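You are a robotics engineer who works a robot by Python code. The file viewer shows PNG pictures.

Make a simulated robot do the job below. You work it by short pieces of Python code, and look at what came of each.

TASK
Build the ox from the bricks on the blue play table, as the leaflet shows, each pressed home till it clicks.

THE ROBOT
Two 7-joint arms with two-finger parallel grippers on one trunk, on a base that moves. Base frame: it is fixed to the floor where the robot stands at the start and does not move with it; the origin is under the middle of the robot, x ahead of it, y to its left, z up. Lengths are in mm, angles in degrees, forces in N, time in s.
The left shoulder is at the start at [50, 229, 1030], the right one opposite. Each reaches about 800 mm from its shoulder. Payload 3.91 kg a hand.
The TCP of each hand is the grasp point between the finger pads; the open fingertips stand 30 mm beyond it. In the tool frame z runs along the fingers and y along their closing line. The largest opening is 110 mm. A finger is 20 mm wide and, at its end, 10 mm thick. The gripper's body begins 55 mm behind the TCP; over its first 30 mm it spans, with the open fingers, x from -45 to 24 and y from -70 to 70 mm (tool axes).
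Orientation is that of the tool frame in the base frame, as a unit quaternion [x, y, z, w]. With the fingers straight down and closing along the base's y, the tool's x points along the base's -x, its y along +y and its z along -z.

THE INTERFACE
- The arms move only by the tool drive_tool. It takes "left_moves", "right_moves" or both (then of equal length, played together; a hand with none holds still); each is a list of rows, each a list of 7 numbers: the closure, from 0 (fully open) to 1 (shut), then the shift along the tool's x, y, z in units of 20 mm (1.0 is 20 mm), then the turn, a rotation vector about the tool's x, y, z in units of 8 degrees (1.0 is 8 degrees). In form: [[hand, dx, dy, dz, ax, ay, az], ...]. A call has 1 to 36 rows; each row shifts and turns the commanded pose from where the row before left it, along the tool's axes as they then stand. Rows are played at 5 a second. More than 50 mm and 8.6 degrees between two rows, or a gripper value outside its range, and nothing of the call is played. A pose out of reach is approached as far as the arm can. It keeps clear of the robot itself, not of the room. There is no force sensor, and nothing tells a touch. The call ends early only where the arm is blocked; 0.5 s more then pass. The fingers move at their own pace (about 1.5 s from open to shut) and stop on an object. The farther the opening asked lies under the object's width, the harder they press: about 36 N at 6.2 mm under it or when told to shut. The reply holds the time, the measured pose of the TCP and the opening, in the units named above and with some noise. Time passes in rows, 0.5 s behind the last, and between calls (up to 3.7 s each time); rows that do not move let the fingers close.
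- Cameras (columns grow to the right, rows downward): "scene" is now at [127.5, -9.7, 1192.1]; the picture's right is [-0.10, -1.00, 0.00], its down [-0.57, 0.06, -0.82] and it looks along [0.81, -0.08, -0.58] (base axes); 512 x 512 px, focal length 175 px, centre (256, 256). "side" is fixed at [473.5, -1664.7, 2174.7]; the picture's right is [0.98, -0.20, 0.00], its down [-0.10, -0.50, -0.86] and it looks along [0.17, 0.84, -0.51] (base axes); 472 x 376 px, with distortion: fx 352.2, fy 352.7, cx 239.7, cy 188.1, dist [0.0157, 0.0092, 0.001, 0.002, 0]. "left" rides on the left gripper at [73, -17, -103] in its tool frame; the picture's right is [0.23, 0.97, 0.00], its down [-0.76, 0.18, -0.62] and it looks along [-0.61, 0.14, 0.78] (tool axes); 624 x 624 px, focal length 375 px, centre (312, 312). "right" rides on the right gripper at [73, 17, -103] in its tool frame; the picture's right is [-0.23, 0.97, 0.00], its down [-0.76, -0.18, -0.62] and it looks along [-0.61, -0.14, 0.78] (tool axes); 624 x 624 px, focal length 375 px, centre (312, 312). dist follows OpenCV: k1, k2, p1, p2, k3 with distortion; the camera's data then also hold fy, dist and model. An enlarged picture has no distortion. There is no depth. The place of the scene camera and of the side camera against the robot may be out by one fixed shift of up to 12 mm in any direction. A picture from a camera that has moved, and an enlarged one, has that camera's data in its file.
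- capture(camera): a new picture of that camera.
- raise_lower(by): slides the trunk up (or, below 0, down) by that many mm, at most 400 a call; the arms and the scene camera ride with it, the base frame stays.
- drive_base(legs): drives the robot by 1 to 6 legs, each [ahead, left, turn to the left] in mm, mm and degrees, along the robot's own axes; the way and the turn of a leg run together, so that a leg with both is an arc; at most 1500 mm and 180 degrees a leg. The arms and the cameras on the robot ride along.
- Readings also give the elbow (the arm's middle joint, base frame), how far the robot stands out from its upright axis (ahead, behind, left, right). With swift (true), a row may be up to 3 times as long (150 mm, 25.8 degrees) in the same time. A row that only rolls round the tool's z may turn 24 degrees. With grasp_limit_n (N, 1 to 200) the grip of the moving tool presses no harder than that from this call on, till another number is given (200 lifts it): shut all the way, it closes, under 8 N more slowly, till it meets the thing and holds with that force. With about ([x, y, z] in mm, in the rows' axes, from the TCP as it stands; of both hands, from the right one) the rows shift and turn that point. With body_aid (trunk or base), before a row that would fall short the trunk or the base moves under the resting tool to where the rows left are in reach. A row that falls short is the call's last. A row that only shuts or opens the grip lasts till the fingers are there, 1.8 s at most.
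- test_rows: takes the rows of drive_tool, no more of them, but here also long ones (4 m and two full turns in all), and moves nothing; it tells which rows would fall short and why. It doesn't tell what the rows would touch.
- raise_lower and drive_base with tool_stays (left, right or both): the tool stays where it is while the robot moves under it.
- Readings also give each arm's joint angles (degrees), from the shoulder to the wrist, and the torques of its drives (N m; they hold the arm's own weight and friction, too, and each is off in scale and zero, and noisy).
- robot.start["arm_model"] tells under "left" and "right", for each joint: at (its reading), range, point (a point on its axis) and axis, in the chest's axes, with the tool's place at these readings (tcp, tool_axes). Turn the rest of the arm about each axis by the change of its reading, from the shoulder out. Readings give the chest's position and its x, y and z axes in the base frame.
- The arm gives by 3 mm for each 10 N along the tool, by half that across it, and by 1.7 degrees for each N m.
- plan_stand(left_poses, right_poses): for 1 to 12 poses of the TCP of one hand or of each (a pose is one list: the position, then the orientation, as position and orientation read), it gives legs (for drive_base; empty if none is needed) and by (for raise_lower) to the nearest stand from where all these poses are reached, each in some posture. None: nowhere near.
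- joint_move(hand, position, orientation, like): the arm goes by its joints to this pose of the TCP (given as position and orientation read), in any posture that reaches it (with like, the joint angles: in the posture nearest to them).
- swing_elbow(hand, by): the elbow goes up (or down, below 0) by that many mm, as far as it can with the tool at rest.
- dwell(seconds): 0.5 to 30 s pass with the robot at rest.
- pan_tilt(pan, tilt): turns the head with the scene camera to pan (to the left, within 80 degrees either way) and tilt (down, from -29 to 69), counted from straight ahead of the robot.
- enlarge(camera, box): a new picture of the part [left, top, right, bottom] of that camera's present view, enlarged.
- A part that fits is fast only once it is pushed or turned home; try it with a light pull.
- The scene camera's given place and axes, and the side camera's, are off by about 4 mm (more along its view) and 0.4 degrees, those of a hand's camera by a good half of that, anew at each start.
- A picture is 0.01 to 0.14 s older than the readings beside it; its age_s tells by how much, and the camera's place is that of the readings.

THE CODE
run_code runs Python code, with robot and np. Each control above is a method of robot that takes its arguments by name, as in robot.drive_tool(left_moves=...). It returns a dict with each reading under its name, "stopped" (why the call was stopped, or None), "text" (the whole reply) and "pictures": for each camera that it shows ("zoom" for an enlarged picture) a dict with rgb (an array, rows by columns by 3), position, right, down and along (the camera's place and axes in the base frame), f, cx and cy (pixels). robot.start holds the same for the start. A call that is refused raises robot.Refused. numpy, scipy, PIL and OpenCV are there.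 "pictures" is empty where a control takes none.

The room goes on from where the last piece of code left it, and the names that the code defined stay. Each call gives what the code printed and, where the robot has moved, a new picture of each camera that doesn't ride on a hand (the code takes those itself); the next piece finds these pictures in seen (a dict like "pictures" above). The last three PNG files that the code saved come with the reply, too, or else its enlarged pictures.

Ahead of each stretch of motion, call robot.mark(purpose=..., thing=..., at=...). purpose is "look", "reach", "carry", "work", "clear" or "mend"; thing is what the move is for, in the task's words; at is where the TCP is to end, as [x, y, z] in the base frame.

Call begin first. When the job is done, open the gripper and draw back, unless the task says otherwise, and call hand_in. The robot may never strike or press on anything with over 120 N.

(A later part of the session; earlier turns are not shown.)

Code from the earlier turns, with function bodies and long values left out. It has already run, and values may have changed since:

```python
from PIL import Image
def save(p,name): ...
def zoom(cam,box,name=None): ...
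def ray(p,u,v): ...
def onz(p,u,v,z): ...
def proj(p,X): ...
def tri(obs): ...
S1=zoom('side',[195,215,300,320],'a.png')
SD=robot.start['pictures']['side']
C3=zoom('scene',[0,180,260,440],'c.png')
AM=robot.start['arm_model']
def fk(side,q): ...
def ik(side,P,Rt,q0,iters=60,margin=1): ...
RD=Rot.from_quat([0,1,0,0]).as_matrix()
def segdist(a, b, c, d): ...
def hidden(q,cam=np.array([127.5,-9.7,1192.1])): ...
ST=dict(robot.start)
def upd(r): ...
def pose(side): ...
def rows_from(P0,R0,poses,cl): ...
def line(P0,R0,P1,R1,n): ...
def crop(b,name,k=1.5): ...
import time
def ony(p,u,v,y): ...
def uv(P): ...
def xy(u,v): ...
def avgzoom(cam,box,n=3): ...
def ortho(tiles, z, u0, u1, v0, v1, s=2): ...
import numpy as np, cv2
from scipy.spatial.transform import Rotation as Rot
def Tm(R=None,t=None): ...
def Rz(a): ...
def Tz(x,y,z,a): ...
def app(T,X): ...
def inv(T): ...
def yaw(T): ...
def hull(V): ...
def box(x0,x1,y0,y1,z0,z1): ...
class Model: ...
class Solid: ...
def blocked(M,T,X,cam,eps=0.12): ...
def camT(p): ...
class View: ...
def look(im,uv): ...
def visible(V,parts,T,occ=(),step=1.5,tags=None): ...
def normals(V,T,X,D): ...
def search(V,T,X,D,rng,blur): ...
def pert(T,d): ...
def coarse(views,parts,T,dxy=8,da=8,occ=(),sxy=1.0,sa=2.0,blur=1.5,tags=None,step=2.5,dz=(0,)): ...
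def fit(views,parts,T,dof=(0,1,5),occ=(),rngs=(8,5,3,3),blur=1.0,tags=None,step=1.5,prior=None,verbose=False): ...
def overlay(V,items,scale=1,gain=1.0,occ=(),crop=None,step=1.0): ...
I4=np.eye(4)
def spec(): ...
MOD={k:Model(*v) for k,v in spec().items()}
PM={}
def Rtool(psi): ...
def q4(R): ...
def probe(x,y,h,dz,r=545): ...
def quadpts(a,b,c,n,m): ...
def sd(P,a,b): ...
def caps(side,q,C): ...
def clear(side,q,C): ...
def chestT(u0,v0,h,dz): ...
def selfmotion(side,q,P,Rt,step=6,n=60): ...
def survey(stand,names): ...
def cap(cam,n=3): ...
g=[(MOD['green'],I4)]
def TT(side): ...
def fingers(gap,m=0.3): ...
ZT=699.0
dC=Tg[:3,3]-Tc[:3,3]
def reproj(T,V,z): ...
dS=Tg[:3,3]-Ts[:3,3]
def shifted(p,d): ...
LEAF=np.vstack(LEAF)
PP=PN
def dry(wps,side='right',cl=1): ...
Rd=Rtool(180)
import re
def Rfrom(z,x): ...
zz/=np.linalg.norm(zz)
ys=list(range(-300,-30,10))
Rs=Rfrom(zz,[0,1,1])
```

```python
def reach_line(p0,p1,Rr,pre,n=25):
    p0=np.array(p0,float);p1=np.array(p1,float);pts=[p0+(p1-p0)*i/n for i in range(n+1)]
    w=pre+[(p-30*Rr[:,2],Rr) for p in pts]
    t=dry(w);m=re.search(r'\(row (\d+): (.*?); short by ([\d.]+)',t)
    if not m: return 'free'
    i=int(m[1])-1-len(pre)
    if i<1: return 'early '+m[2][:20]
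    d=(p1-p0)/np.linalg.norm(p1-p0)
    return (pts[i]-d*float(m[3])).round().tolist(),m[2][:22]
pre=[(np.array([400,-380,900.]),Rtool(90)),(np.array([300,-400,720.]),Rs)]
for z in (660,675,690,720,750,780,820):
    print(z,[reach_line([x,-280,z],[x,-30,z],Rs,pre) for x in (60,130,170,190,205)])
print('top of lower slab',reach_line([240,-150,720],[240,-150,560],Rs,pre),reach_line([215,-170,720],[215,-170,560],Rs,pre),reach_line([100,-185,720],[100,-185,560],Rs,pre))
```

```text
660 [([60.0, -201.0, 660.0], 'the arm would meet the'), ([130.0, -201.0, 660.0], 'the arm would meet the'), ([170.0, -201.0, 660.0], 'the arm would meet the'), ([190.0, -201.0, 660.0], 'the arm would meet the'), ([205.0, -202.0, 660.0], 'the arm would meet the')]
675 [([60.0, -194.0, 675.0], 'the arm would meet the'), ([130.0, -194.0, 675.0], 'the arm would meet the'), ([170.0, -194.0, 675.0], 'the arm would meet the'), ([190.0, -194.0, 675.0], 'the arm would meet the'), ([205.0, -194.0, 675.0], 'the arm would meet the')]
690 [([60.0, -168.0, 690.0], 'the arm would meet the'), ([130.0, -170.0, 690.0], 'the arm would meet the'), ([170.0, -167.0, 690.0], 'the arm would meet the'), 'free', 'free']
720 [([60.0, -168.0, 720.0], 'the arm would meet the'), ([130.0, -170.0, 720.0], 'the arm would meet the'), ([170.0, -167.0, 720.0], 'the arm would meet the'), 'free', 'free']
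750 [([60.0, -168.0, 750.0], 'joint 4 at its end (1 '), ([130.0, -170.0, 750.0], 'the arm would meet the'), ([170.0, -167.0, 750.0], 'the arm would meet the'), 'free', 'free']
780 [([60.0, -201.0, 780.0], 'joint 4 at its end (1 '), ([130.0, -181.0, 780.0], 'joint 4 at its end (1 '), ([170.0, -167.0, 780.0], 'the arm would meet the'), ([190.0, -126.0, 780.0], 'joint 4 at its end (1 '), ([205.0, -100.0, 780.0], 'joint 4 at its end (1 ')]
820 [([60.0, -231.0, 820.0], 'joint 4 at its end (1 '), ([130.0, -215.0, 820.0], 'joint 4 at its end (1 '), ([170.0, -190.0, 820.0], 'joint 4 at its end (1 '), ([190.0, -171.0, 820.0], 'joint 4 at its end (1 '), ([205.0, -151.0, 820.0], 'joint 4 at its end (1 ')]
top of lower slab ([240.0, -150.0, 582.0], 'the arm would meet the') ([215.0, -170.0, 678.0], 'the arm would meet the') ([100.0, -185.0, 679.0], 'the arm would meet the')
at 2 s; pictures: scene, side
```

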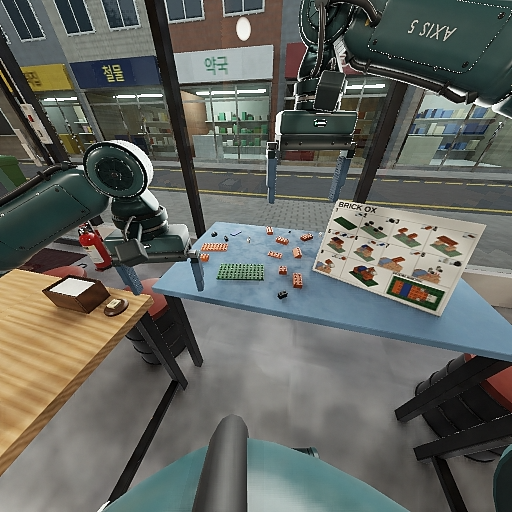

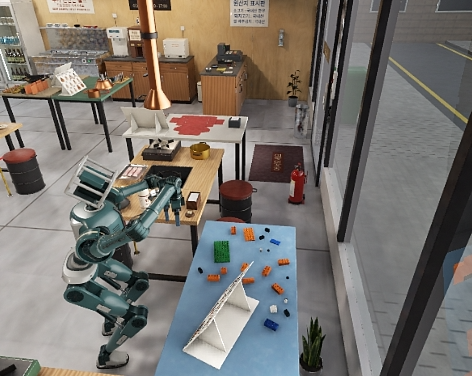

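```python
def track(side,q,wps,W=None,margin=1,sub=15):
    out=[]
    for P,R in wps:
        p0,R0,_,_=fk(side,q); rv=Rot.from_matrix(R0.T@R).as_rotvec()
        n=max(1,int(max(np.linalg.norm(P-p0)/sub,np.degrees(np.linalg.norm(rv))/5)))
        for i in range(1,n+1):
            q,e,a=ik(side,p0+(P-p0)*i/n,R0@Rot.from_rotvec(rv*i/n).as_matrix(),q,iters=15,margin=margin); out.append((q,e))
    return out
for m in (1,8):
    o=track('right',np.array(AM['right']['at']),[(np.array([456,-129,1108-1029.7]),RD)],margin=m); print(m,o[-1][0].round(1),fk('right',o[-1][0])[2][3].round())
qn=ST['right_joint angles'];print(qn,fk('right',qn)[0]+[0,0,1029.9],fk('right',qn)[2][3])
pts=fk('right',qn)[2]+[0,0,1029.9];el,wr=pts[3],pts[5];ax=(el-wr)/np.linalg.norm(el-wr);print(wr,ax)
def reach_lineL(p0,p1,Rr,pre,n=25):
    p0=np.array(p0,float);p1=np.array(p1,float);pts=[p0+(p1-p0)*i/n for i in range(n+1)]
    w=pre+[(p-30*Rr[:,2],Rr) for p in pts]
    t=dry(w,'left');m=re.search(r'\(row (\d+): (.*?); short by ([\d.]+)',t)
    if not m: return 'free'
    i=int(m[1])-1-len(pre)
    if i<1: return 'early '+m[2][:30]
    d=(p1-p0)/np.linalg.norm(p1-p0)
    return round(float(np.linalg.norm(pts[i]-d*float(m[3])-p1))),m[2][:32]
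for s in (80,130,180):
    c=wr+ax*s; nn=np.array([-0.75,0.55,-0.35]);nn-=ax*(nn@ax);nn/=np.linalg.norm(nn)
    for zdir in ([0.2,-1,0.1],[0.3,-1,0.4]):
        Rr=Rfrom(zdir,[0,0,1])
        print(s,reach_lineL(c+nn*130,c,Rr,[(np.array([350,100,1050.]),Rfrom([0,-.5,-1],[0,-1,0])),(np.array([300,-30,1150.]),Rr)]))
```

```text
1 [ 118.7   26.8  -82.5   78.8  -67.   114.  -121.3] [ 299. -351.  139.]
8 [ 127.2   26.9  -95.9   78.8  -59.1  107.  -125.1] [ 279. -351.  171.]
[127.1, 26.9, -95.9, 78.9, -59.1, 106.9, -125.0] [ 456.10980408 -129.08250888 1107.0996519 ] [ 278.86046129 -351.55640818  170.5505481 ]
[ 456.26822062 -128.8875766  1297.09954019] [-0.59006265 -0.74060211 -0.32145697]
80 (80, 'the arm would meet the other arm')
80 (75, 'the arm would meet the other arm')
130 (63, 'the arm would meet the other arm')
130 (55, 'the arm would meet the other arm')
180 (58, 'the arm would meet the other arm')
180 (51, 'the arm would meet the other arm')
at 2 s; pictures: scene, side
```

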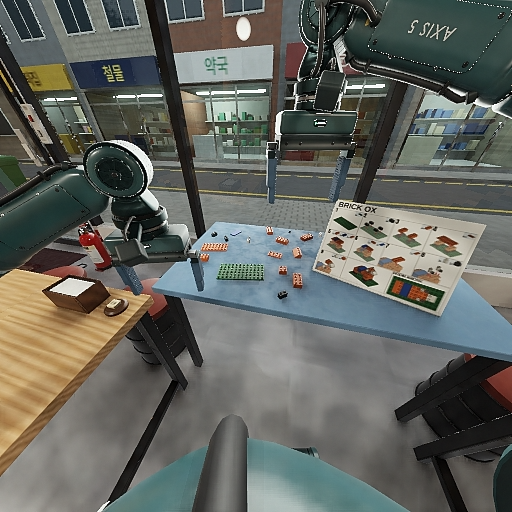

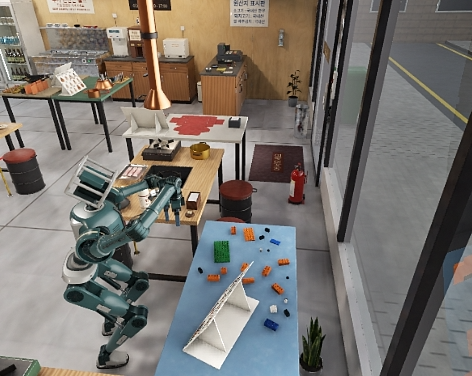

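```python
def wrap(a): return (a+180)%360-180
# structure frame: origin = bottom centre of the green plate, +x toward the head
def SL(i,j,z,a): return Tz((i-5.5)*16,(j-2.5)*16,z,a)
z1=6.4;z2=z1+19.2;z3=z2+19.2;z4=z3+6.4;z5=z4+19.2;z6=z5+19.2;z7=z6+6.4
SLOT={'legRa':('blk',SL(1.5,1,z1,0)),'legRb':('blk',SL(1.5,4,z1,0)),'legFa':('blk',SL(7.5,1,z1,0)),'legFb':('blk',SL(7.5,4,z1,0)),
'hipR':('b24',SL(1.5,2.5,z2,90)),'hipF':('b24',SL(7.5,2.5,z2,90)),'belly':('p48',SL(4.5,2.5,z3,0)),
'rump':('s24',SL(1.5,2.5,z4,180)),'blue':('b24',SL(3.5,2.5,z4,90)),'mid':('b24',SL(5.5,2.5,z4,90)),'chest':('b24',SL(7.5,2.5,z4,90)),
'tile':('tile',SL(3.5,2.5,z5,90)),'neck':('b24',SL(7.5,2.5,z5,0)),'brow':('p24',SL(7.5,2.5,z6,90)),
'hornA':('cyl',SL(7,1,z7,0)),'hornB':('cyl',SL(7,4,z7,0)),'eyeA':('eye',SL(8,1,z7,0)),'eyeB':('eye',SL(8,4,z7,0)),
'head':('b22',SL(7.5,2.5,z7,0)),'nose':('s22',SL(9.5,2.5,z6,0))}
SG=PP['green'].copy()
def psi_of(R): return np.degrees(np.arctan2(R[1,0],R[0,0]))
def simulate(seq,h,u0,dz,vs,verbose=True,q=None):
    q=np.array(ST['right_joint angles'],float) if q is None else q
    for st,k,slot in seq:
        v0=vs[st]-50*np.sin(np.radians(h))+229*np.cos(np.radians(h));C=chestT(u0,v0,h,dz);Ci=inv(C)
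        P=PP[k][:3,3];D=app(SG,SLOT[slot][1][:3,3]);u,v=uv(P);beh=v<-40 and u>900
        via=[np.r_[xy(min(u,960),max(v+100,-30)),ZT+170],P+[0,0,130]] if beh else [P+[0,0,130]]
        legs=[via,[P+[0,0,37]],via[::-1]+[D+[0,0,70]],[D+[0,0,37]],[D+[0,0,90]]];txt=''
        for n,lg in enumerate(legs):
            res=[]
            for w in lg:
                p0,R0,_,_=fk('right',q);pt=app(Ci,w)
                a0=np.degrees(np.arctan2(*(p0-[50,-229,0])[[1,0]]));a1=np.degrees(np.arctan2(*(pt-[50,-229,0])[[1,0]]))
                q[6]=0;R0=fk('right',q)[1]
                o=track('right',q,[(pt,Rtool(psi_of(R0)+wrap(a1-a0)))],margin=8,sub=25);res+=o;q=o[-1][0].copy()
            cl=min(min((sd(LEAF,a,b)-r,nm) for nm,a,b,r in caps('right',qq,C)[:3]) for qq,e in res);em=max(e for qq,e in res)
            jump=max([np.abs(res[i+1][0]-res[i][0])[:6].max() for i in range(len(res)-1)] or [0])
            txt+=f' |{cl[0]:4.0f}{"!%d"%em if em>2 else ""}{" j%d"%jump if jump>15 else ""}'
            if n in(1,3): txt+=f' {q[:6].round().astype(int)} ez{fk("right",q)[2][3][2]+C[2,3]:.0f}'
        if verbose: print(f'{st} {k:6}',txt)
    return q
seq=[('B','blk_c','legRa'),('B','blk_d','legRb'),('A','blk_a','legFb'),('A','blk_b','legFa'),('M','o_e','hipR'),('M','o_a','hipF'),('M','p48','belly'),('M','o_b','chest'),('B','o_c','mid'),('B','s24','rump'),('B','blue','blue'),('B','o_d','neck'),('A','tile','tile'),('M','p24','brow'),('M','eye_a','eyeA'),('M','eye_b','eyeB'),('M','cyl_a','hornA'),('B','cyl_b','hornB'),('B','b22','head'),('B','s22','nose')]
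t0=time.time();simulate(seq,75,286,90,dict(A=100,M=10,B=-200));print(time.time()-t0)
```

```text
B blk_c   | 136!3 | 110 [  85   52 -129  126 -121   59] ez1090 | 118!7 | 124 [  89   52 -124   93  -93   55] ez1105 | 130
B blk_d   |  62 |  50 j22 [  74   85 -135   42  -37   53] ez1095 |  62 | 101 [  80   52 -112  100 -103   62] ez1076 | 105
A blk_a   | 286 | 310 [  73   51 -105   41  -75   64] ez1054 | 182!22 | 204!10 [  78   79 -127  133 -127   59] ez1092 | 200!29
A blk_b   | 188 | 237 [  84   69 -121   73  -80   55] ez1097 | 168 | 184 [  86   85 -132  130 -123   57] ez1104 | 166!8
M o_e     | 129 | 285 [  84   44 -118   78  -87   58] ez1086 | 114!10 | 118 [  92   89 -134  134 -123   61] ez1106 | 112!16
M o_a     | 103 | 148 [  78   72 -130   42  -50   56] ez1085 | 111 | 204 [  97   67 -135  123 -111   57] ez1122 | 193
M p48     | 199 | 269 [  86   48 -125   66  -75   55] ez1094 | 145 | 153 [ 100   79 -136  132 -115   62] ez1118 | 143!5
M o_b     |  66 |  52 j17 [  98  102 -133   85  -88   55] ez1099 |  67 | 177 [  91   72 -122  126 -109   65] ez1110 | 171
B o_c     |  99!10 |  81 [  84   75 -130  128 -123   57] ez1098 |  88!7 | 156 [  90   44 -116   88  -89   64] ez1111 | 161
B s24     |  55 |  18 [  93   85 -131   97  -95   53] ez1109 |  27 | 133 [  94   54 -122  101  -94   61] ez1122 | 139
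B blue    |  35 |  -1 [ 117  124 -130   71  -99   69] ez1034 |  15 | 150 [  94   48 -122   95  -90   61] ez1123 | 155
B o_d     |  63 |  17 [  87   78 -134   57  -61   52] ez1102 |  32 | 194 [  95   37 -121   81  -81   63] ez1131 | 199
A tile    | 248 | 253 [  82   65 -126   50  -61   56] ez1088 | 112!39 | 113!31 [ 107  110 -139  135 -110   74] ez1078 | 110!42
M p24     |  86 |  83 j15 [  97  109 -135  113 -109   57] ez1095 |  92 | 173 [  96   75 -120  129 -104   71] ez1120 | 171
M eye_a   | 136 | 162 [  83   71 -122   64  -74   55] ez1095 | 141 | 174 [  99   75 -121  125 -101   71] ez1125 | 171
M eye_b   |  83 |  94 j16 [  77   81 -137   41  -38   54] ez1092 |  83 | 191 [  97   71 -120  131 -104   71] ez1124 | 190
M cyl_a   | 134 | 146 [  87   75 -125   79  -82   53] ez1104 | 134 | 160 [  99   79 -122  127 -102   71] ez1122 | 157
B cyl_b   |  61 |  36 [  80   79 -137   42  -42   54] ez1092 |  56 | 196 [  98   39 -119   88  -83   66] ez1143 | 202
B b22     | 116 |  95 [  94   68 -135  114 -108   52] ez1115 | 102 | 199 [  98   38 -121   83  -80   65] ez1144 | 205
B s22     |  41 |  19 j33 [  87  101 -129   71  -73   51] ez1109 |  45 | 176 [ 84  36 -99  73 -91  76] ez1088 | 179
4.935394287109375
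at 2 s; pictures: none, as the robot has not moved
```

```python
def standC(h,u0,vs,dz): return chestT(u0,vs-50*np.sin(np.radians(h))+229*np.cos(np.radians(h)),h,dz)
def follow(q,C,pts,sub=25):
    Ci=inv(C);res=[];q=np.array(q,float)
    for w in pts:
        q[6]=0;p0,R0,_,_=fk('right',q);pt=app(Ci,w)
        a0=np.degrees(np.arctan2(*(p0-[50,-229,0])[[1,0]]));a1=np.degrees(np.arctan2(*(pt-[50,-229,0])[[1,0]]))
        o=track('right',q,[(pt,Rtool(psi_of(R0)+wrap(a1-a0)))],margin=8,sub=sub);res+=o;q=o[-1][0].copy()
    return res
qb=[92,50,-122,95,-92,60,0]
for h,u0 in((75,286),(65,268)):
  print('h',h)
  for k in('blk_d','cyl_b','s22','blue','o_d','s24'):
    P=PP[k][:3,3];u,v=uv(P)
    for dz in (60,110,160,210):
        s=''
        for vs in (-400,-330,-260,-190,-120,-50,20,90):
            C=standC(h,u0,vs,dz)
            via=[np.r_[xy(min(u,960),max(v+100,-30)),ZT+190],P+[0,0,150]] if k!='s24' else [P+[0,0,150]]
            if np.linalg.norm(app(inv(C),P+[0,0,229])-[50,-229,0])>602: s+='    -';continue
            res=follow(qb,C,[SG[:3,3]+[0,0,150]]+via+[P+[0,0,39]],sub=40)
            cl=min(min(sd(LEAF,a,b)-r for nm,a,b,r in caps('right',qq,C)[:2]) for qq,e in res[-6:]);s+=f'{cl:5.0f}'
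        print(f'{k:6}{dz:4}',s)
```

```text
h 75
blk_d   60     -   45   48   28  -18  -30    -    -
blk_d  110     -    -   53   51  -26    -    -    -
blk_d  160     -    -    -    -    -    -    -    -
blk_d  210     -    -    -    -    -    -    -    -
cyl_b   60     -    -   31   32   20  -26  -37    -
cyl_b  110     -    -   28   38   36    0    -    -
cyl_b  160     -    -    -    -    -    -    -    -
cyl_b  210     -    -    -    -    -    -    -    -
s22     60    46   45   32  -15  -41  -41  -43  -41
s22    110    43   50   47   41   -8  -26  -31  -37
s22    160    37   48   49   46   49  -32  -18    -
s22    210     -   40   44   42   35  -20    -    -
blue    60    54   26  -14  -42  -39  -39  -37    -
blue   110    77   72   55    1  -18  -27    -    -
blue   160    77   76   71   63    1   -5    -    -
blue   210    71   72   68   58   -1    -    -    -
o_d     60     -   -7    8   11    1  -32  -30   -4
o_d    110     -    -   12   23   26   25  -18    8
o_d    160     -    -    9   29   42   50    1   22
o_d    210     -    -    -    -   44   59   70    -
s24     60    15   12   11   11   13   23   37   67
s24    110    16   22   24   26   28   35   42   63
s24    160    27   32   36   41   45   52   65   67
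s24    210     -   42   46   53   59   65   67   68
h 65
blk_d   60     -    -   18   20    -    -    -    -
blk_d  110     -    -    -    -    -    -    -    -
blk_d  160     -    -    -    -    -    -    -    -
blk_d  210     -    -    -    -    -    -    -    -
cyl_b   60     -    -    -    9   10    3    -    -
cyl_b  110     -    -    -    -    -    -    -    -
cyl_b  160     -    -    -    -    -    -    -    -
cyl_b  210     -    -    -    -    -    -    -    -
s22     60     6   31   28   15    0  -39  -39  -40
s22    110    12   35   36   31   24   18  -37    -
s22    160     -   32   36   34   28   19    -    -
s22    210     -    -   26   27   21    -    -    -
blue    60    41   47   28  -15  -37  -43    -    -
blue   110    53   61   53   45   -1  -30    -    -
blue   160    52   62   58   51  -28    -    -    -
blue   210    47   55   52   42    -    -    -    -
o_d     60     -    -   -9   -1    2    0    3    7
o_d    110     -    -   -9    7   18   27   37   22
o_d    160     -    -    -   11   27   41   54   67
o_d    210     -    -    -    -    -    -    -    -
s24     60     9   17   18   20   24   29   40   51
s24    110    19   26   27   31   35   42   50   55
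s24    160    32   35   37   42   48   53   60   67
s24    210     -   43   46   51   58   63   66   67
at 2 s; pictures: none, as the robot has not moved
```

```python
robot.mark(purpose='reach',thing='black brick (leg)',at=[float(x) for x in PP['blk_c'][:3,3]+[0,0,38]])
r=upd(robot.raise_lower(by=110)); print(r['text'])
pre=[(np.array([400,-380,1000.]),Rtool(90)),(np.array([300,-400,800.]),Rs)]
for z in (670,685,700,730,780):
    print(z,[reach_line([x,-280,z],[x,-30,z],Rs,pre) for x in (0,60,130,170,190,205,240)])
```

```text
time: 4.2
left_position: [393.5, 138.9, 1066.0]
left_orientation: [0.0, 1.0, 0.0, 0.0]
left_finger_gap: 110.0
left_joint angles: [85.1, 35.9, -61.5, 112.1, 96.2, -115.2, 76.6]
left_joint torques: [9.8, -1.36, 4.77, -1.0, -0.02, -0.21, 0.13]
left_elbow: [309.1, 396.3, 1126.2]
right_position: [456.5, -130.3, 1216.5]
right_orientation: [0.001, 1.0, 0.0, -0.001]
right_finger_gap: 109.9
right_joint angles: [127.8, 26.8, -97.1, 78.8, -58.4, 106.2, -125.4]
right_joint torques: [9.42, -0.66, 4.96, -3.65, 0.09, 0.22, -0.09]
right_elbow: [278.5, -349.0, 1312.3]
trunk travel left (down, up): [-360.0, 143.0]
robot x, y, heading: [-1.0, 1.2, 0.0]
stands out: [504.0, 295.0, 466.0, 417.0]
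chest position: [0.2, 0.9, 1137.7]
chest axes: [[1.0, 0.0, -0.0002], [0.0, 1.0, 0.0], [0.0002, 0.0, 1.0]]
head pan, tilt: [-5.6, 35.2]
670 [([0.0, -204.0, 670.0], 'the arm would meet the'), ([60.0, -204.0, 670.0], 'the arm would meet the'), ([130.0, -204.0, 670.0], 'the arm would meet the'), ([170.0, -204.0, 670.0], 'the arm would meet the'), ([190.0, -204.0, 670.0], 'the arm would meet the'), ([205.0, -204.0, 670.0], 'the arm would meet the'), 'free']
685 ['early joint 7 at its end (', ([60.0, -204.0, 685.0], 'the arm would meet the'), ([130.0, -204.0, 685.0], 'the arm would meet the'), ([170.0, -204.0, 685.0], 'the arm would meet the'), ([190.0, -204.0, 685.0], 'the arm would meet the'), ([205.0, -204.0, 685.0], 'the arm would meet the'), 'free']
700 ['early joint 7 at its end (', ([60.0, -204.0, 700.0], 'the arm would meet the'), ([130.0, -204.0, 700.0], 'the arm would meet the'), ([170.0, -204.0, 700.0], 'the arm would meet the'), ([190.0, -204.0, 700.0], 'the arm would meet the'), ([205.0, -204.0, 700.0], 'the arm would meet the'), 'free']
730 ['early joint 3, 7 at its en', 'early joint 3, 7 at its en', ([130.0, -195.0, 730.0], 'the arm would meet the'), ([170.0, -194.0, 730.0], 'the arm would meet the'), ([190.0, -194.0, 730.0], 'the arm would meet the'), ([205.0, -195.0, 730.0], 'the arm would meet the'), 'free']
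780 [([0.0, -241.0, 780.0], 'joint 3, 7 at its end '), ([60.0, -168.0, 780.0], 'the arm would meet the'), ([130.0, -170.0, 780.0], 'the arm would meet the'), ([170.0, -169.0, 780.0], 'the arm would meet the'), 'free', 'free', 'free']
at 4 s; pictures: scene, side
```

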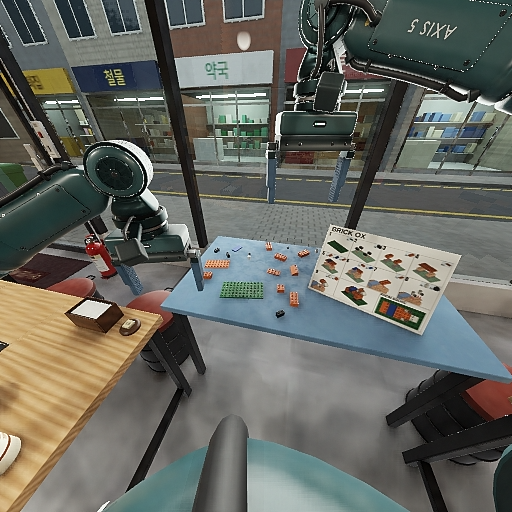

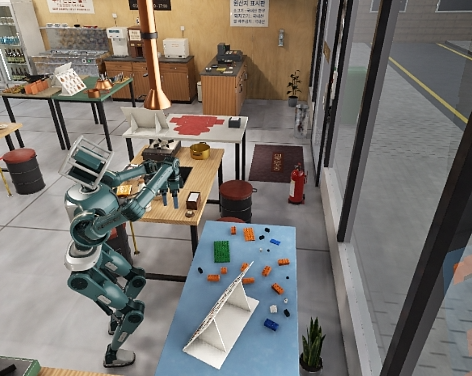

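```python
for x in (210,215,220,225,230,235): print(x,reach_line([x,-280,690],[x,-30,690],Rs,pre))
for y in (-100,-150,-180,-195): print(y,reach_line([330,y,690],[130,y,690],Rs,pre))
print('top',reach_line([200,-170,800],[200,-170,650],Rs,pre))
def u0lim(h,dz):
    c,s=np.cos(np.radians(h)),np.sin(np.radians(h))
    return 504-(165*c+157*s)-22 if dz<=5 else 504-(208*c+190*s)-15
for h,dz in((60,0),(75,0),(85,0),(80,70),(88,70),(80,110),(88,110),(88,150)):
    u0=u0lim(h,dz);print('h',h,'dz',dz,'u0',round(u0),'us',round(u0+50*np.cos(np.radians(h))+229*np.sin(np.radians(h))))
    for k in('blk_d','cyl_b','s22','blue','o_d','s24'):
        P=PP[k][:3,3];u,v=uv(P);s=''
        for vs in (-450,-400,-350,-300,-250,-190,-120,-50,20,90):
            C=standC(h,u0,vs,dz)
            via=[np.r_[xy(min(u,960),max(v+100,-30)),ZT+190],P+[0,0,150]] if k!='s24' else [P+[0,0,150]]
            if np.linalg.norm(app(inv(C),P+[0,0,229])-[50,-229,0])>602: s+='    -';continue
            res=follow(qb,C,[SG[:3,3]+[0,0,150]]+via+[P+[0,0,39]],sub=40)
            cl=min(min(sd(LEAF,a,b)-r for nm,a,b,r in caps('right',qq,C)[:2]) for qq,e in res[-6:]);s+=f'{cl:5.0f}'
        print(f'  {k:6}',s)
```

```text
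210 ([210.0, -204.0, 690.0], 'the arm would meet the')
215 ([215.0, -204.0, 690.0], 'the arm would meet the')
220 ([220.0, -204.0, 690.0], 'the arm would meet the')
225 ([225.0, -204.0, 690.0], 'the arm would meet the')
230 ([230.0, -177.0, 690.0], 'the arm would meet the')
235 free
-100 ([233.0, -100.0, 690.0], 'the arm would meet the')
-150 ([234.0, -150.0, 690.0], 'the arm would meet the')
-180 ([228.0, -180.0, 690.0], 'the arm would meet the')
-195 ([228.0, -195.0, 690.0], 'the arm would meet the')
top ([200.0, -170.0, 733.0], 'the arm would meet the')
h 60 dz 0 u0 264 us 487
  blk_d      -    -    -  -12   -7   -8  -15    -    -    -
  cyl_b      -    -    -    -  -21  -15  -16  -21    -    -
  s22       -5  -40    9    7   -0  -16  -42  -40  -45  -41
  blue      15  -15   12   -1  -21  -42  -39  -39  -42    -
  o_d        -    -    -  -34  -23  -20  -23  -30  -20    4
  s24       21  -10   11   10   10   12   16   23   35   48
h 75 dz 0 u0 288 us 522
  blk_d      -   -1    9    5  -17  -43  -42  -42  -39    -
  cyl_b      -    -   -7    7   10  -14  -28  -39  -39  -25
  s22       -7   14    5  -19  -49  -43  -40  -41  -43  -38
  blue       8  -14  -44  -51  -48  -40  -42  -39  -40    -
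  o_d        -    -  -17   -3   -0  -10  -44  -43  -41  -16
  s24       -8    4   -0   -3   -6  -15  -14    8   33   60
h 85 dz 0 u0 311 us 544
  blk_d      2    9  -12  -43  -50  -48  -40  -41  -38    -
  cyl_b      -   -6   10   -3  -32  -36  -43  -41  -43  -44
  s22       12   -2  -30  -49  -55  -50  -41   -7  -44  -39
  blue     -20  -49  -52  -50  -50  -38   -6  -43  -44  -42
  o_d        -  -19    5   12  -10  -46  -39  -44  -42  -17
  s24        3   -5  -10  -16  -25  -47  -38   -7   62   66
h 80 dz 70 u0 266 us 500
  blk_d      -    -    -    -   29  -37  -29    -    -    -
  cyl_b      -    -    -    -    -   17   17  -38    -    -
  s22       18   32   37   34   26  -19  -39  -41  -38  -43
  blue      64   60   40    6  -19  -37  -40  -40    -    -
  o_d        -    -    -  -15   -1    7    4  -33  -18    7
  s24       28   23   21   20   19   17   19   28   46   67
h 88 dz 70 u0 292 us 522
  blk_d      -    -   49   43  -33  -16  -29  -32    -    -
  cyl_b      -    -    -   29   37  -34  -24  -35    1    -
  s22       42   49   47   20   -9  -33  -41    9    9  -11
  blue      47   36    5  -22  -34   12   25   24   -3    -
  o_d        -    -    -    6   13   10  -26  -42  -30   16
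  s24       25   18   16   13    9    6   11   26   67   67
h 80 dz 110 u0 266 us 500
  blk_d      -    -    -    -    -    -    -    -    -    -
  cyl_b      -    -    -    -    -    -    -    -    -    -
  s22        -   31   38   40   38  -27  -15  -29  -34    -
  blue      64   68   65   60   17   -6  -22  -28    -    -
  o_d        -    -    -    -    2   17   25   21   -5   17
  s24        -   30   28   29   30   30   32   34   46   65
h 88 dz 110 u0 292 us 522
  blk_d      -    -    -   53  -18   -3   -5    -    -    -
  cyl_b      -    -    -    -   35  -32  -15  -14   -9    -
  s22       39   48   51   51  -28    0  -19    4    2  -15
  blue      81   80   76   31    8   17   28   15   -7    -
  o_d        -    -    -    6   20   27  -40  -23  -17   15
  s24       30   26   25   25   24   22   26   32   61   67
h 88 dz 150 u0 292 us 522
  blk_d      -    -    -    -    -    -    -    -    -    -
  cyl_b      -    -    -    -    -   30  -16    -    -    -
  s22        -   44   49   50   50   54    3   -2   -4    -
  blue      78   80   78   84   21   18   22    8    -    -
  o_d        -    -    -    -   21   36   47  -26    3   21
  s24        -   34   34   36   39   40   45   57   67   67
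at 4 s; pictures: scene, side
```

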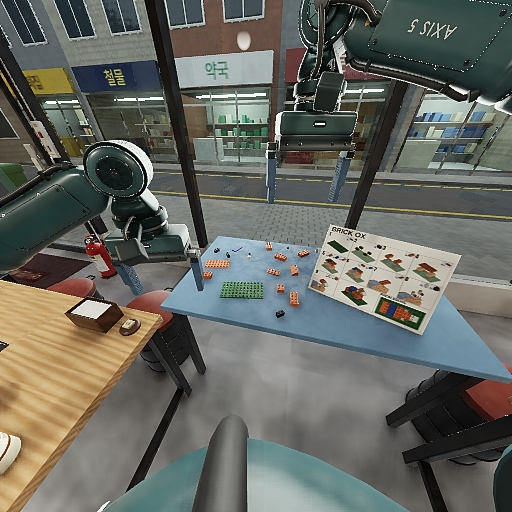

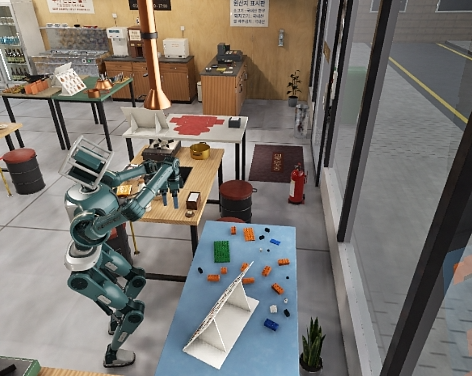

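```python
SDs=shifted(SD,dS)
K4=avgzoom('side',[0,300,140,376]); K5=avgzoom('scene',[372,340,512,480]); 
Image.fromarray(np.hstack([cv2.resize(K4['rgb'],(643,512)),K5['rgb']])).save('a.png')
for u,v in [(2,357),(60,366),(112,375)]: print(uv(onz(SDs,u,v,735)).round())
for uvp in [(300,-560),(300,-700),(100,-640)]: print(uvp,proj(SDs,[*xy(*uvp),735]).round())
def probe2(u0,v0,h,dz,r=568):
    x,y=xy(u0,v0);return probe(x,y,h-18.4,dz,r)
for (x,y) in [(225,-225),(150,-300),(150,-375),(75,-450),(150,-450),(75,-525)]:
    print(uv(np.array([x,y])).round(),[probe(x,y,h,108,568) for h in(60,90)])
```

```text
[-166. -611.]
[ 108. -622.]
[ 346. -634.]
(300, -560) [110. 356.]
(300, -700) [ 95. 388.]
(100, -640) [ 57. 368.]
[ 285. -142.] [(None, None), (None, None)]
[ 237. -237.] [([[150.0, -300.0, 0.0], [0.0, 0.0, 60.0]], 0.0), ([[150.0, -300.0, 0.0], [0.0, 0.0, 90.0]], 0.0)]
[ 261. -308.] [([[150.0, -375.0, 0.0], [0.0, 0.0, 60.0]], 0.0), (None, None)]
[ 213. -403.] [(None, None), (None, None)]
[ 284. -380.] [(None, None), (None, None)]
[ 237. -474.] [(None, None), (None, None)]
at 4 s; pictures: scene, side, a.png
```

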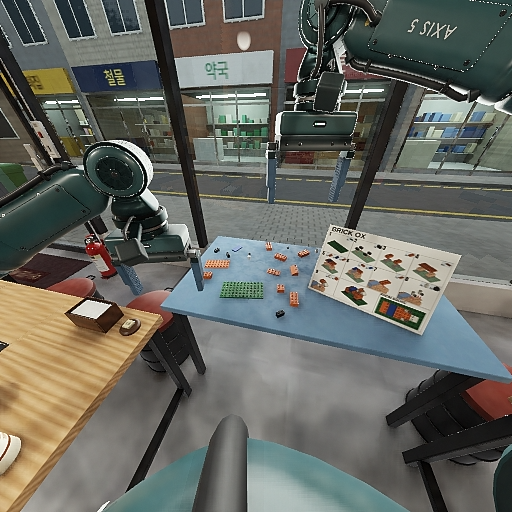

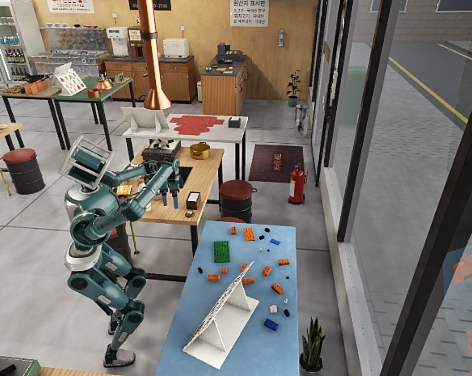

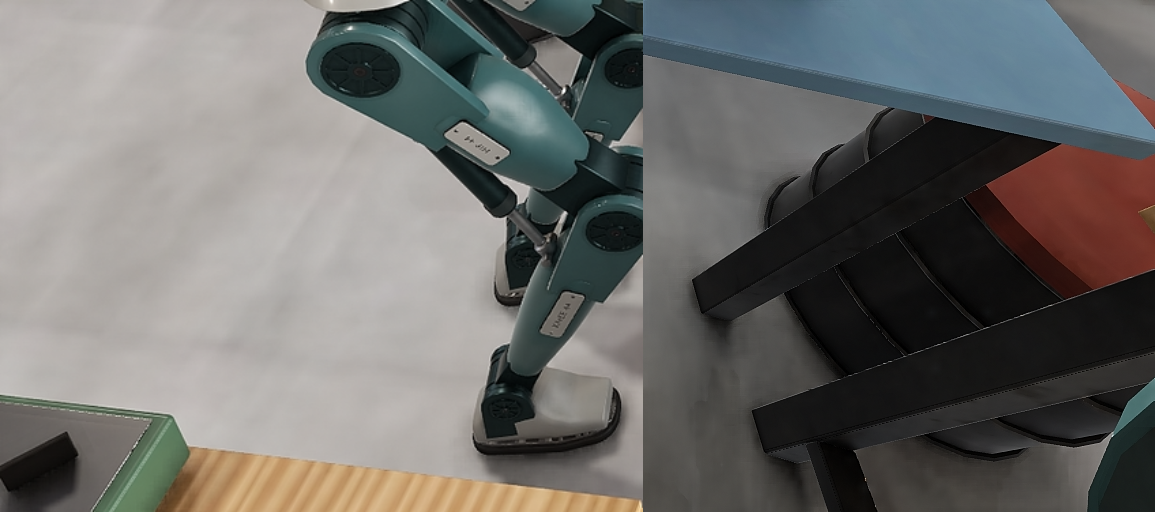

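```python
K5s=shifted(K5,dC);K4s=shifted(K4,dS)
for z in (725,740): print(z,'corner',uv(onz(K5s,1140-643,210,z)).round(),'edge',uv(onz(K4s,190/1.362,447/1.362,z)).round(),uv(onz(K4s,640/1.362,498/1.362,z)).round())
print('legs',[uv(onz(K5s,u-643,v,0)).round() for u,v in[(693,282),(702,313),(752,410),(765,452)]])
C3s=shifted(C3,dC);S1s=shifted(S1,dS);print('left table corner',tri([(C3s,298,229),(S1s,55,20)]))
for xd in ([0,1,1],[1,0,0],[-1,0,0],[0,-1,-1]):
  Rr=Rfrom([0,1,-0.9],xd)
  pre2=[(np.array([400,-420,950.]),Rtool(90)),(np.array([150,-520,800.]),Rfrom([0,1,-0.9],[1,1,1]) if xd[0]==1 else Rfrom([0,1,-0.9],[0,1,1])),(np.array([-100,-450,740.]),Rr)]
  print(xd,[reach_line([x,-300,700],[x,-100,700],Rr,pre2,n=20) for x in (-150,-220,-260,-290,-320)])
```

```text
725 corner [ 429. -571.] edge [  24. -628.] [ 459. -623.]
740 corner [ 421. -555.] edge [  34. -636.] [ 465. -631.]
legs [array([ 557., -604.]), array([ 522., -605.]), array([ 430., -634.]), array([ 393., -635.])]
left table corner (array([577.7745365 , 314.2546657 , 725.76543461]), [4.52, 4.52])
[0, 1, 1] ['early joint 2, 3 at its en', 'early joint 2, 3 at its en', 'early joint 2, 3 at its en', 'early joint 2, 3 at its en', 'early joint 2, 3 at its en']
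[1, 0, 0] ['early joint 2, 3 at its en', 'early joint 2, 3 at its en', 'early joint 2, 3 at its en', 'early joint 2, 3 at its en', 'early joint 2, 3 at its en']
[-1, 0, 0] ['early joint 2, 7 at its en', 'early joint 2, 7 at its en', 'early joint 2, 7 at its en', 'early joint 2, 7 at its en', 'early joint 2, 7 at its en']
[0, -1, -1] [([-150.0, -205.0, 700.0], 'the arm would meet the'), 'free', 'free', 'free', 'free']
at 4 s; pictures: scene, side
```

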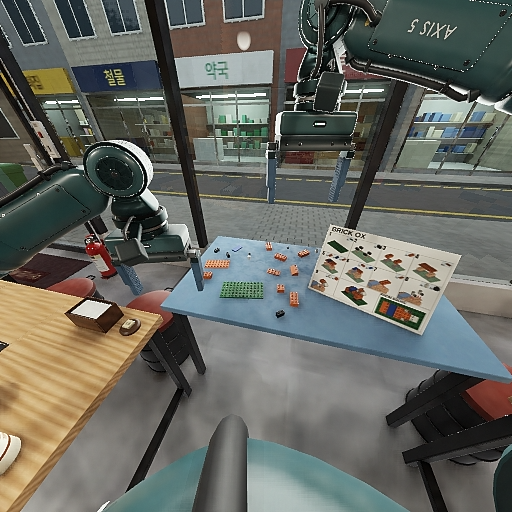

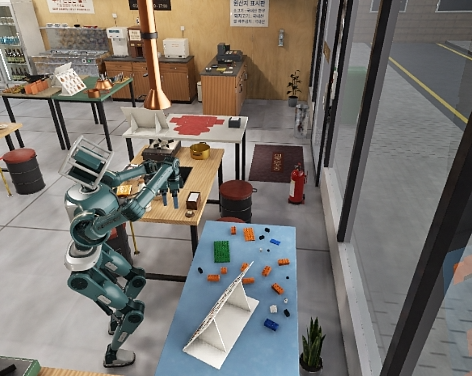

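```python
Rr=Rfrom([0,1,-0.9],[0,-1,-1])
for z in (460,520,580,640,700,740,800):
    pre2=[(np.array([400,-420,950.]),Rtool(90)),(np.array([150,-520,800.]),Rfrom([0,1,-0.9],[0,1,1])),(np.array([-100,-450,740.]),Rr)]
    out=[reach_line([x,-280,z],[x,-60,z],Rr,pre2,n=22) for x in (-160,-180,-200,-230,-270,-300)]
    print(z,[o if isinstance(o,str) else (o[0][1],o[1][:9]) for o in out])
```

```text
460 [(-209.0, 'the arm w'), 'early the arm is stretched', 'early the arm is stretched', 'early the arm is stretched', 'early the arm is stretched', 'early the arm is stretched']
520 [(-210.0, 'the arm w'), (-209.0, 'the arm w'), (-209.0, 'the arm w'), 'free', 'free', 'early the arm is stretched']
580 [(-205.0, 'the arm w'), (-205.0, 'the arm w'), (-205.0, 'the arm w'), 'free', 'free', 'free']
640 [(-205.0, 'the arm w'), (-205.0, 'the arm w'), (-205.0, 'the arm w'), 'free', 'free', 'free']
700 [(-205.0, 'the arm w'), (-205.0, 'the arm w'), (-205.0, 'the arm w'), 'free', 'free', 'free']
740 [(-171.0, 'the arm w'), (-171.0, 'the arm w'), 'free', 'free', 'free', 'free']
800 [(-171.0, 'the arm w'), (-171.0, 'the arm w'), 'free', 'free', 'free', 'free']
at 4 s; pictures: scene, side
```

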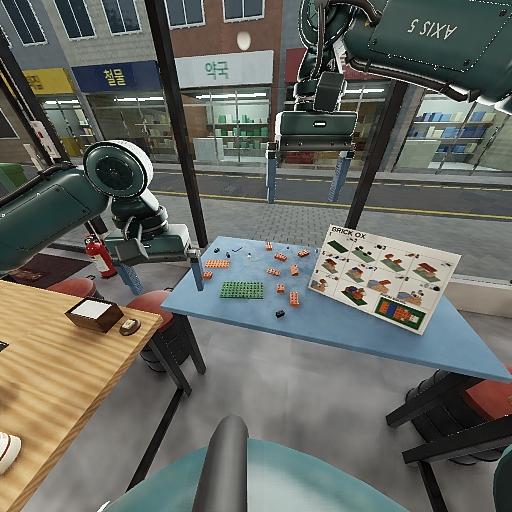

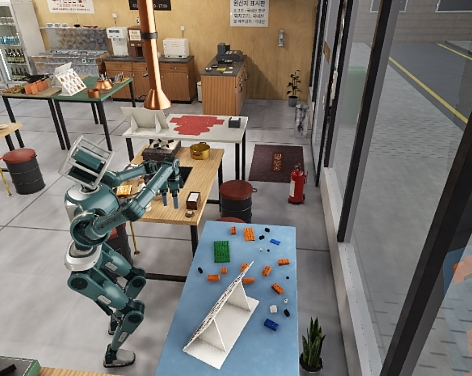

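```python
mot=r'''
def Ry(a): return Rot.from_euler('y',a,degrees=True).as_matrix()
def Rx(a): return Rot.from_euler('x',a,degrees=True).as_matrix()
def p2T(p): return Tm(Rtool(p[3])@Ry(p[4])@Rx(p[5]),p[:3])
def T2p(T,near=0):
    psi=psi_of(T[:3,:3]);psi=near+wrap(psi-near);E=Rtool(psi).T@T[:3,:3]
    return np.r_[T[:3,3],psi,np.degrees(np.arctan2(-E[2,0],E[0,0])),np.degrees(np.arctan2(-E[1,2],E[1,1]))]
def path(wps,vmax=42,wmax=8.0,rad=45,acc=0.34,vend=None):
    """wps: 6-vectors (x,y,z,psi,tilt y,tilt x) + closure; rounded corners, smooth speed. One 7-vector a row."""
    W=[np.array(w,float) for w in wps];D=[W[0]]
    def seg(a,b): D.extend(a+(b-a)*t for t in np.linspace(0,1,30)[1:])
    cur=W[0]
    for i in range(1,len(W)-1):
        a,b,c=W[i-1:i+2];la=np.linalg.norm((b-a)[:3])+1e-6;lc=np.linalg.norm((c-b)[:3])+1e-6
        r=rad[i-1] if np.ndim(rad) else rad
        s=b+(a-b)*min(r/la,.5 if i>1 else .7);e=b+(c-b)*min(r/lc,.5 if i<len(W)-2 else .7);seg(cur,s)
        D.extend((1-t)**2*s+2*t*(1-t)*b+t*t*e for t in np.linspace(0,1,20)[1:]);cur=e
    seg(cur,W[-1]);D=np.array(D);d=np.diff(D,axis=0)
    c=np.maximum(np.linalg.norm(d[:,:3],axis=1)/vmax,np.linalg.norm(d[:,3:6],axis=1)/wmax)+1e-9;S=np.r_[0,np.cumsum(c)];L=S[-1]
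    n=1
    while True:
        k=np.arange(1,n+1);v=np.minimum(np.minimum(k*acc,(n+1-k)*(vend or acc)),1)
        if v.sum()>=L: break
        n+=1
    s=np.cumsum(v)*L/v.sum()
    return np.array([[np.interp(x,S,D[:,j]) for j in range(7)] for x in s])
def baseT():
    x,y,h=ST['robot x, y, heading'];return Tz(x,y,ST['chest position'][2],h)
def sim(rows7,q=None,C=None,margin=8):
    q=np.array(ST['right_joint angles'] if q is None else q,float);C=baseT() if C is None else C;Ci=inv(C);out=[]
    for p in rows7:
        T=Ci@p2T(p);o=track('right',q,[(T[:3,3],T[:3,:3])],margin=margin,sub=20);q=o[-1][0];out.append((q,o[-1][1],clear('right',q,C)))
    cl=min(o[2] for o in out);qs=np.array([o[0] for o in out])
    return dict(q=q,clear=(round(cl[0]),cl[1]),endclear=(round(out[-1][2][0]),out[-1][2][1]),err=round(max(o[1] for o in out),1),q7=(round(qs[:,6].min()),round(qs[:,6].max())),elbow=app(C,fk('right',q)[2][3]).round(),jump=round(np.abs(np.diff(qs,axis=0)).max()) if len(qs)>1 else 0,n=len(rows7))
def grasp(Tpart,ang,tip,tilt=0,off=(0,0)):
    """tool pose: fingertip centre at (off, tip) in the part's frame, tool x at angle ang from the part's x"""
    R=Tpart[:3,:3]@Rtool(ang)@Ry(tilt);return Tm(R,app(Tpart,[off[0],off[1],tip])-30*R[:,2])
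def clo(gap): return float(np.clip(1-gap/110,0,1))
'''
exec(mot)
SG=PP['green']@Tz(0,0,0,180)   # head toward the robot's right
print('head dir',yaw(SG))
qb=np.array([92,50,-122,95,-92,60,0.])
for h,u0,tilt,ang in((80,266,8,90),(80,266,12,90),(85,280,0,90),(85,280,6,90),(89,292,0,90)):
    C=chestT(u0,-295,h,108)
    Tg_=grasp(PP['blk_d'],ang,9,tilt);pg=T2p(Tg_,0)
    p0=np.r_[SG[:3,3]+[0,0,100],83,0,0]
    q0,e,a=ik('right',app(inv(C),p0[:3]),C[:3,:3].T@Rtool(83),qb,iters=200,margin=8)
    via=np.r_[xy(960,-20),ZT+190,pg[3:]];hov=pg+[0,0,70,0,0,0]
    s1=sim(path([np.r_[p0,0],np.r_[via,0],np.r_[hov+[0,0,60,0,0,0],0],np.r_[hov,0]]),q0,C);s2=sim(path([np.r_[hov,0],np.r_[pg,0]]),s1['q'],C)
    print(h,tilt,pg.round(),Tg_[:3,2].round(2));print('  ',s1);print('  ',s2)
```

```text
head dir -97.04537547202841
80 8 [ 948. -532.  738.   12.    8.   -0.] [ 0.14  0.03 -0.99]
   {'q': array([ 107.36648606,   95.53389076, -138.77643997,   51.79175608,
        -70.88851697,   56.65665733,    1.81923805]), 'clear': (53, 'wr'), 'endclear': (84, 'fore'), 'err': np.float64(0.1), 'q7': (2, 37), 'elbow': array([ 651., -586., 1118.]), 'jump': 9, 'n': 18}
   {'q': array([  70.15016357,   80.28637667, -137.95383739,   39.46114812,
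        -26.71667746,   43.15514452,  -15.37907634]), 'clear': (47, 'fore'), 'endclear': (47, 'fore'), 'err': np.float64(0.2), 'q7': (-15, 0), 'elbow': array([ 678., -523., 1102.]), 'jump': 15, 'n': 4}
80 12 [ 946. -532.  737.   12.   12.   -0.] [ 0.2   0.04 -0.98]
   {'q': array([ 110.70585306,  100.76996057, -135.71185116,   57.69084813,
        -80.53945006,   54.71680906,    5.98456337]), 'clear': (46, 'wr'), 'endclear': (77, 'fore'), 'err': np.float64(0.1), 'q7': (3, 40), 'elbow': array([ 637., -607., 1109.]), 'jump': 8, 'n': 18}
   {'q': array([  73.58176185,   84.48429917, -136.62660294,   46.7345665 ,
        -34.35775293,   36.35396472,  -11.62646636]), 'clear': (50, 'fore'), 'endclear': (50, 'fore'), 'err': np.float64(0.2), 'q7': (-12, 4), 'elbow': array([ 673., -542., 1112.]), 'jump': 15, 'n': 4}
85 0 [ 952. -531.  738.   12.   -0.   -0.] [ 0.  0. -1.]
   {'q': array([ 100.36127639,   97.19441839, -136.0353588 ,   45.10447389,
        -63.97113738,   64.55389255,   -3.43086559]), 'clear': (66, 'wr'), 'endclear': (89, 'fore'), 'err': np.float64(0.0), 'q7': (-3, 35), 'elbow': array([ 678., -556., 1119.]), 'jump': 13, 'n': 18}
   {'q': array([  55.69488507,   79.57783157, -136.29653403,   30.22425762,
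        -12.06762468,   54.43337363,  -21.19021426]), 'clear': (42, 'fore'), 'endclear': (42, 'fore'), 'err': np.float64(0.1), 'q7': (-21, -6), 'elbow': array([ 700., -488., 1087.]), 'jump': 19, 'n': 4}
85 6 [ 949. -532.  738.   12.    6.   -0.] [ 0.1   0.02 -0.99]
   {'q': array([ 114.63489078,  107.98538401, -131.23146706,   55.34089084,
        -86.45847558,   65.30843743,    3.65251983]), 'clear': (56, 'wr'), 'endclear': (71, 'fore'), 'err': np.float64(0.1), 'q7': (4, 38), 'elbow': array([ 650., -595., 1092.]), 'jump': 8, 'n': 18}
   {'q': array([  66.56771106,   87.37996914, -136.30223154,   44.11321231,
        -25.45845991,   42.46450607,  -16.19008611]), 'clear': (57, 'fore'), 'endclear': (57, 'fore'), 'err': np.float64(0.1), 'q7': (-16, 3), 'elbow': array([ 694., -518., 1113.]), 'jump': 30, 'n': 4}
89 0 [ 952. -531.  738.   12.   -0.   -0.] [ 0.  0. -1.]
   {'q': array([ 115.75049269,  111.13924325, -128.62173167,   50.81374727,
        -87.98705394,   73.18393759,    0.55791308]), 'clear': (66, 'wr'), 'endclear': (67, 'up'), 'err': np.float64(0.1), 'q7': (1, 36), 'elbow': array([ 667., -576., 1084.]), 'jump': 8, 'n': 18}
   {'q': array([ 153.29840049,  119.18002909, -138.84717173,   38.35998703,
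       -114.78139491,   76.52652707,   -7.22535961]), 'clear': (-11, 'fore'), 'endclear': (-11, 'fore'), 'err': np.float64(0.1), 'q7': (-7, 0), 'elbow': array([ 661., -540., 1006.]), 'jump': 24, 'n': 4}
at 4 s; pictures: none, as the robot has not moved
```

```python
def leg_to(u0,v0,h):
    x,y,hd=ST['robot x, y, heading'];d=Rz(-hd)[:2,:2]@(xy(u0,v0)-[x,y]);dt=wrap(h-18.4-hd);t=np.radians(dt)
    k=1 if abs(t)<1e-4 else (t/2)/np.sin(t/2);b=Rz(-dt/2)[:2,:2]@d*k
    return [float(b[0]),float(b[1]),float(dt)]
def where():
    x,y,hd=ST['robot x, y, heading'];return uv(np.array([x,y])).round(1),round(hd+18.4,1)
lg=leg_to(170,-235,80);print(lg)
r=upd(robot.drive_base(legs=[lg]));print(r['text']);print(where())
```

```text
[-69.88535011473532, -297.9287537575583, 61.599999999999994]
time: 7.4
left_position: [151.6, 137.2, 1066.1]
left_orientation: [-0.513, 0.858, 0.0, 0.0]
left_finger_gap: 110.0
left_joint angles: [85.1, 35.9, -61.4, 112.1, 96.3, -115.3, 76.7]
left_joint torques: [9.63, -1.1, 4.87, -0.83, -0.07, -0.13, 0.08]
left_elbow: [-115.1, 186.1, 1125.6]
right_position: [415.0, 66.2, 1216.9]
right_orientation: [-0.513, 0.858, 0.0, 0.0]
right_finger_gap: 109.9
right_joint angles: [127.9, 26.8, -97.1, 78.8, -58.3, 106.3, -125.5]
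right_joint torques: [9.2, 0.19, 4.6, -3.22, 0.0, 0.15, -0.02]
right_elbow: [525.5, -193.1, 1311.9]
trunk travel left (down, up): [-359.0, 144.0]
robot x, y, heading: [86.1, -272.9, 62.0]
stands out: [504.0, 295.0, 466.0, 417.0]
chest position: [89.0, -274.9, 1139.0]
chest axes: [[0.4726, 0.8813, -0.0001], [-0.8813, 0.4726, -0.0002], [-0.0002, 0.0002, 1.0]]
head pan, tilt: [-5.6, 35.2]
(array([ 167.8, -231.8]), 80.4)
at 7 s; pictures: scene, side
```

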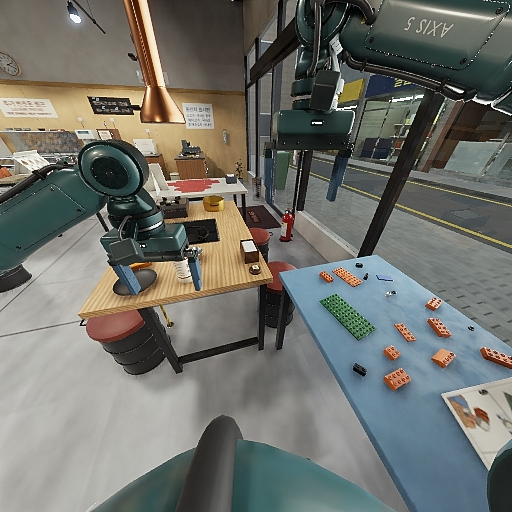

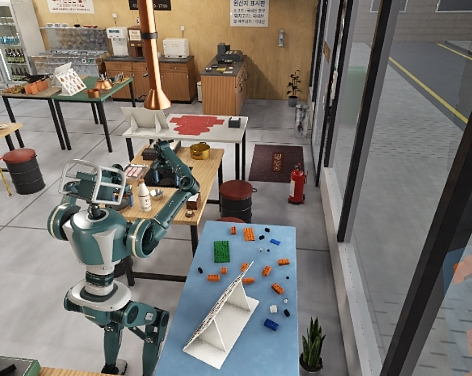

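```python
HR=cap('right');V=View(HR);V.occ=[(fingers(110),TT('right'))]
print(V.proj(PP['green'][:3,3]))
SCN=seen['scene'];Vs=View(SCN)
c=Vs.proj(PP['green'][:3,3]);Z=View(avgzoom('scene',[c[0]-42,c[1]-42,c[0]+43,c[1]+43]))
Z.T[:3,3]+=Rz(61.8)@dC
T=coarse([Z],g,PP['green'],dxy=7,da=2,sa=1);T,info=fit([Z],g,T,dof=(0,1,2,5),rngs=(4,3,2,2));print((T-PP['green'])[:3,3].round(1),yaw(T)-yaw(PP['green']),info)
Image.fromarray(np.hstack([overlay(V,[([(MOD[PM[k]],I4)],PP[k]) for k in PP],scale=1.0,step=5),cv2.resize(overlay(Z,[(g,T)],step=4),(624,624))])).save('a.png')
```

```text
[156.309077   179.38925421]
[-8.   0.3 -0.3] -0.530554508680467 {'n': 4045, 'inl': 0.94, 'rms': 0.55, 'sd': array([0.27, 0.62, 0.73, 0.09])}
at 7 s; pictures: a.png
```

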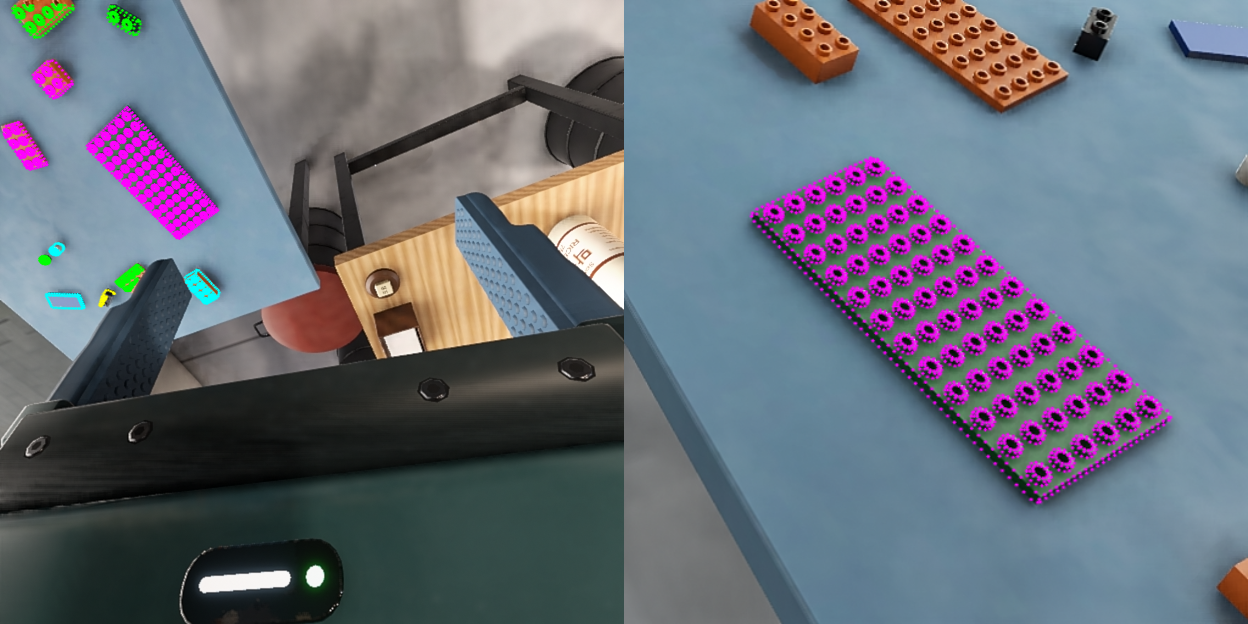

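```python
Z=View(avgzoom('right',[80,95,230,245]));T=coarse([Z],g,PP['green'],dxy=7,da=2,sa=1);T,info=fit([Z],g,T,dof=(0,1,2,5),rngs=(4,3,2,2));print((T-PP['green'])[:3,3].round(1),yaw(T)-yaw(PP['green']),info)
for v in (20,120,220):
    row=HR['rgb'][v].astype(float); b=row[:,2]-row[:,0]; u=np.where(b[:330]>20)[0].max(); print(v,u,uv(onz(HR,u+1,v+.5,ZT-27)).round(1))
CAL=[(Z,TT('right'),'g0')]
lg=leg_to(262,-293,80);print(lg)
```

```text
[-2.9 -1.3  0.1] -0.01465947187595873 {'n': 3997, 'inl': 0.93, 'rms': 0.7, 'sd': array([0.05, 0.26, 0.49, 0.05])}
20 188 [501.5  66.7]
120 238 [500.9 201.4]
220 289 [498.4 384.6]
[-44.30862424198838, -103.20913129796213, -0.4000000000000057]
at 7 s; pictures: 811_zoom.png, 812_zoom.png, 813_zoom.png
```

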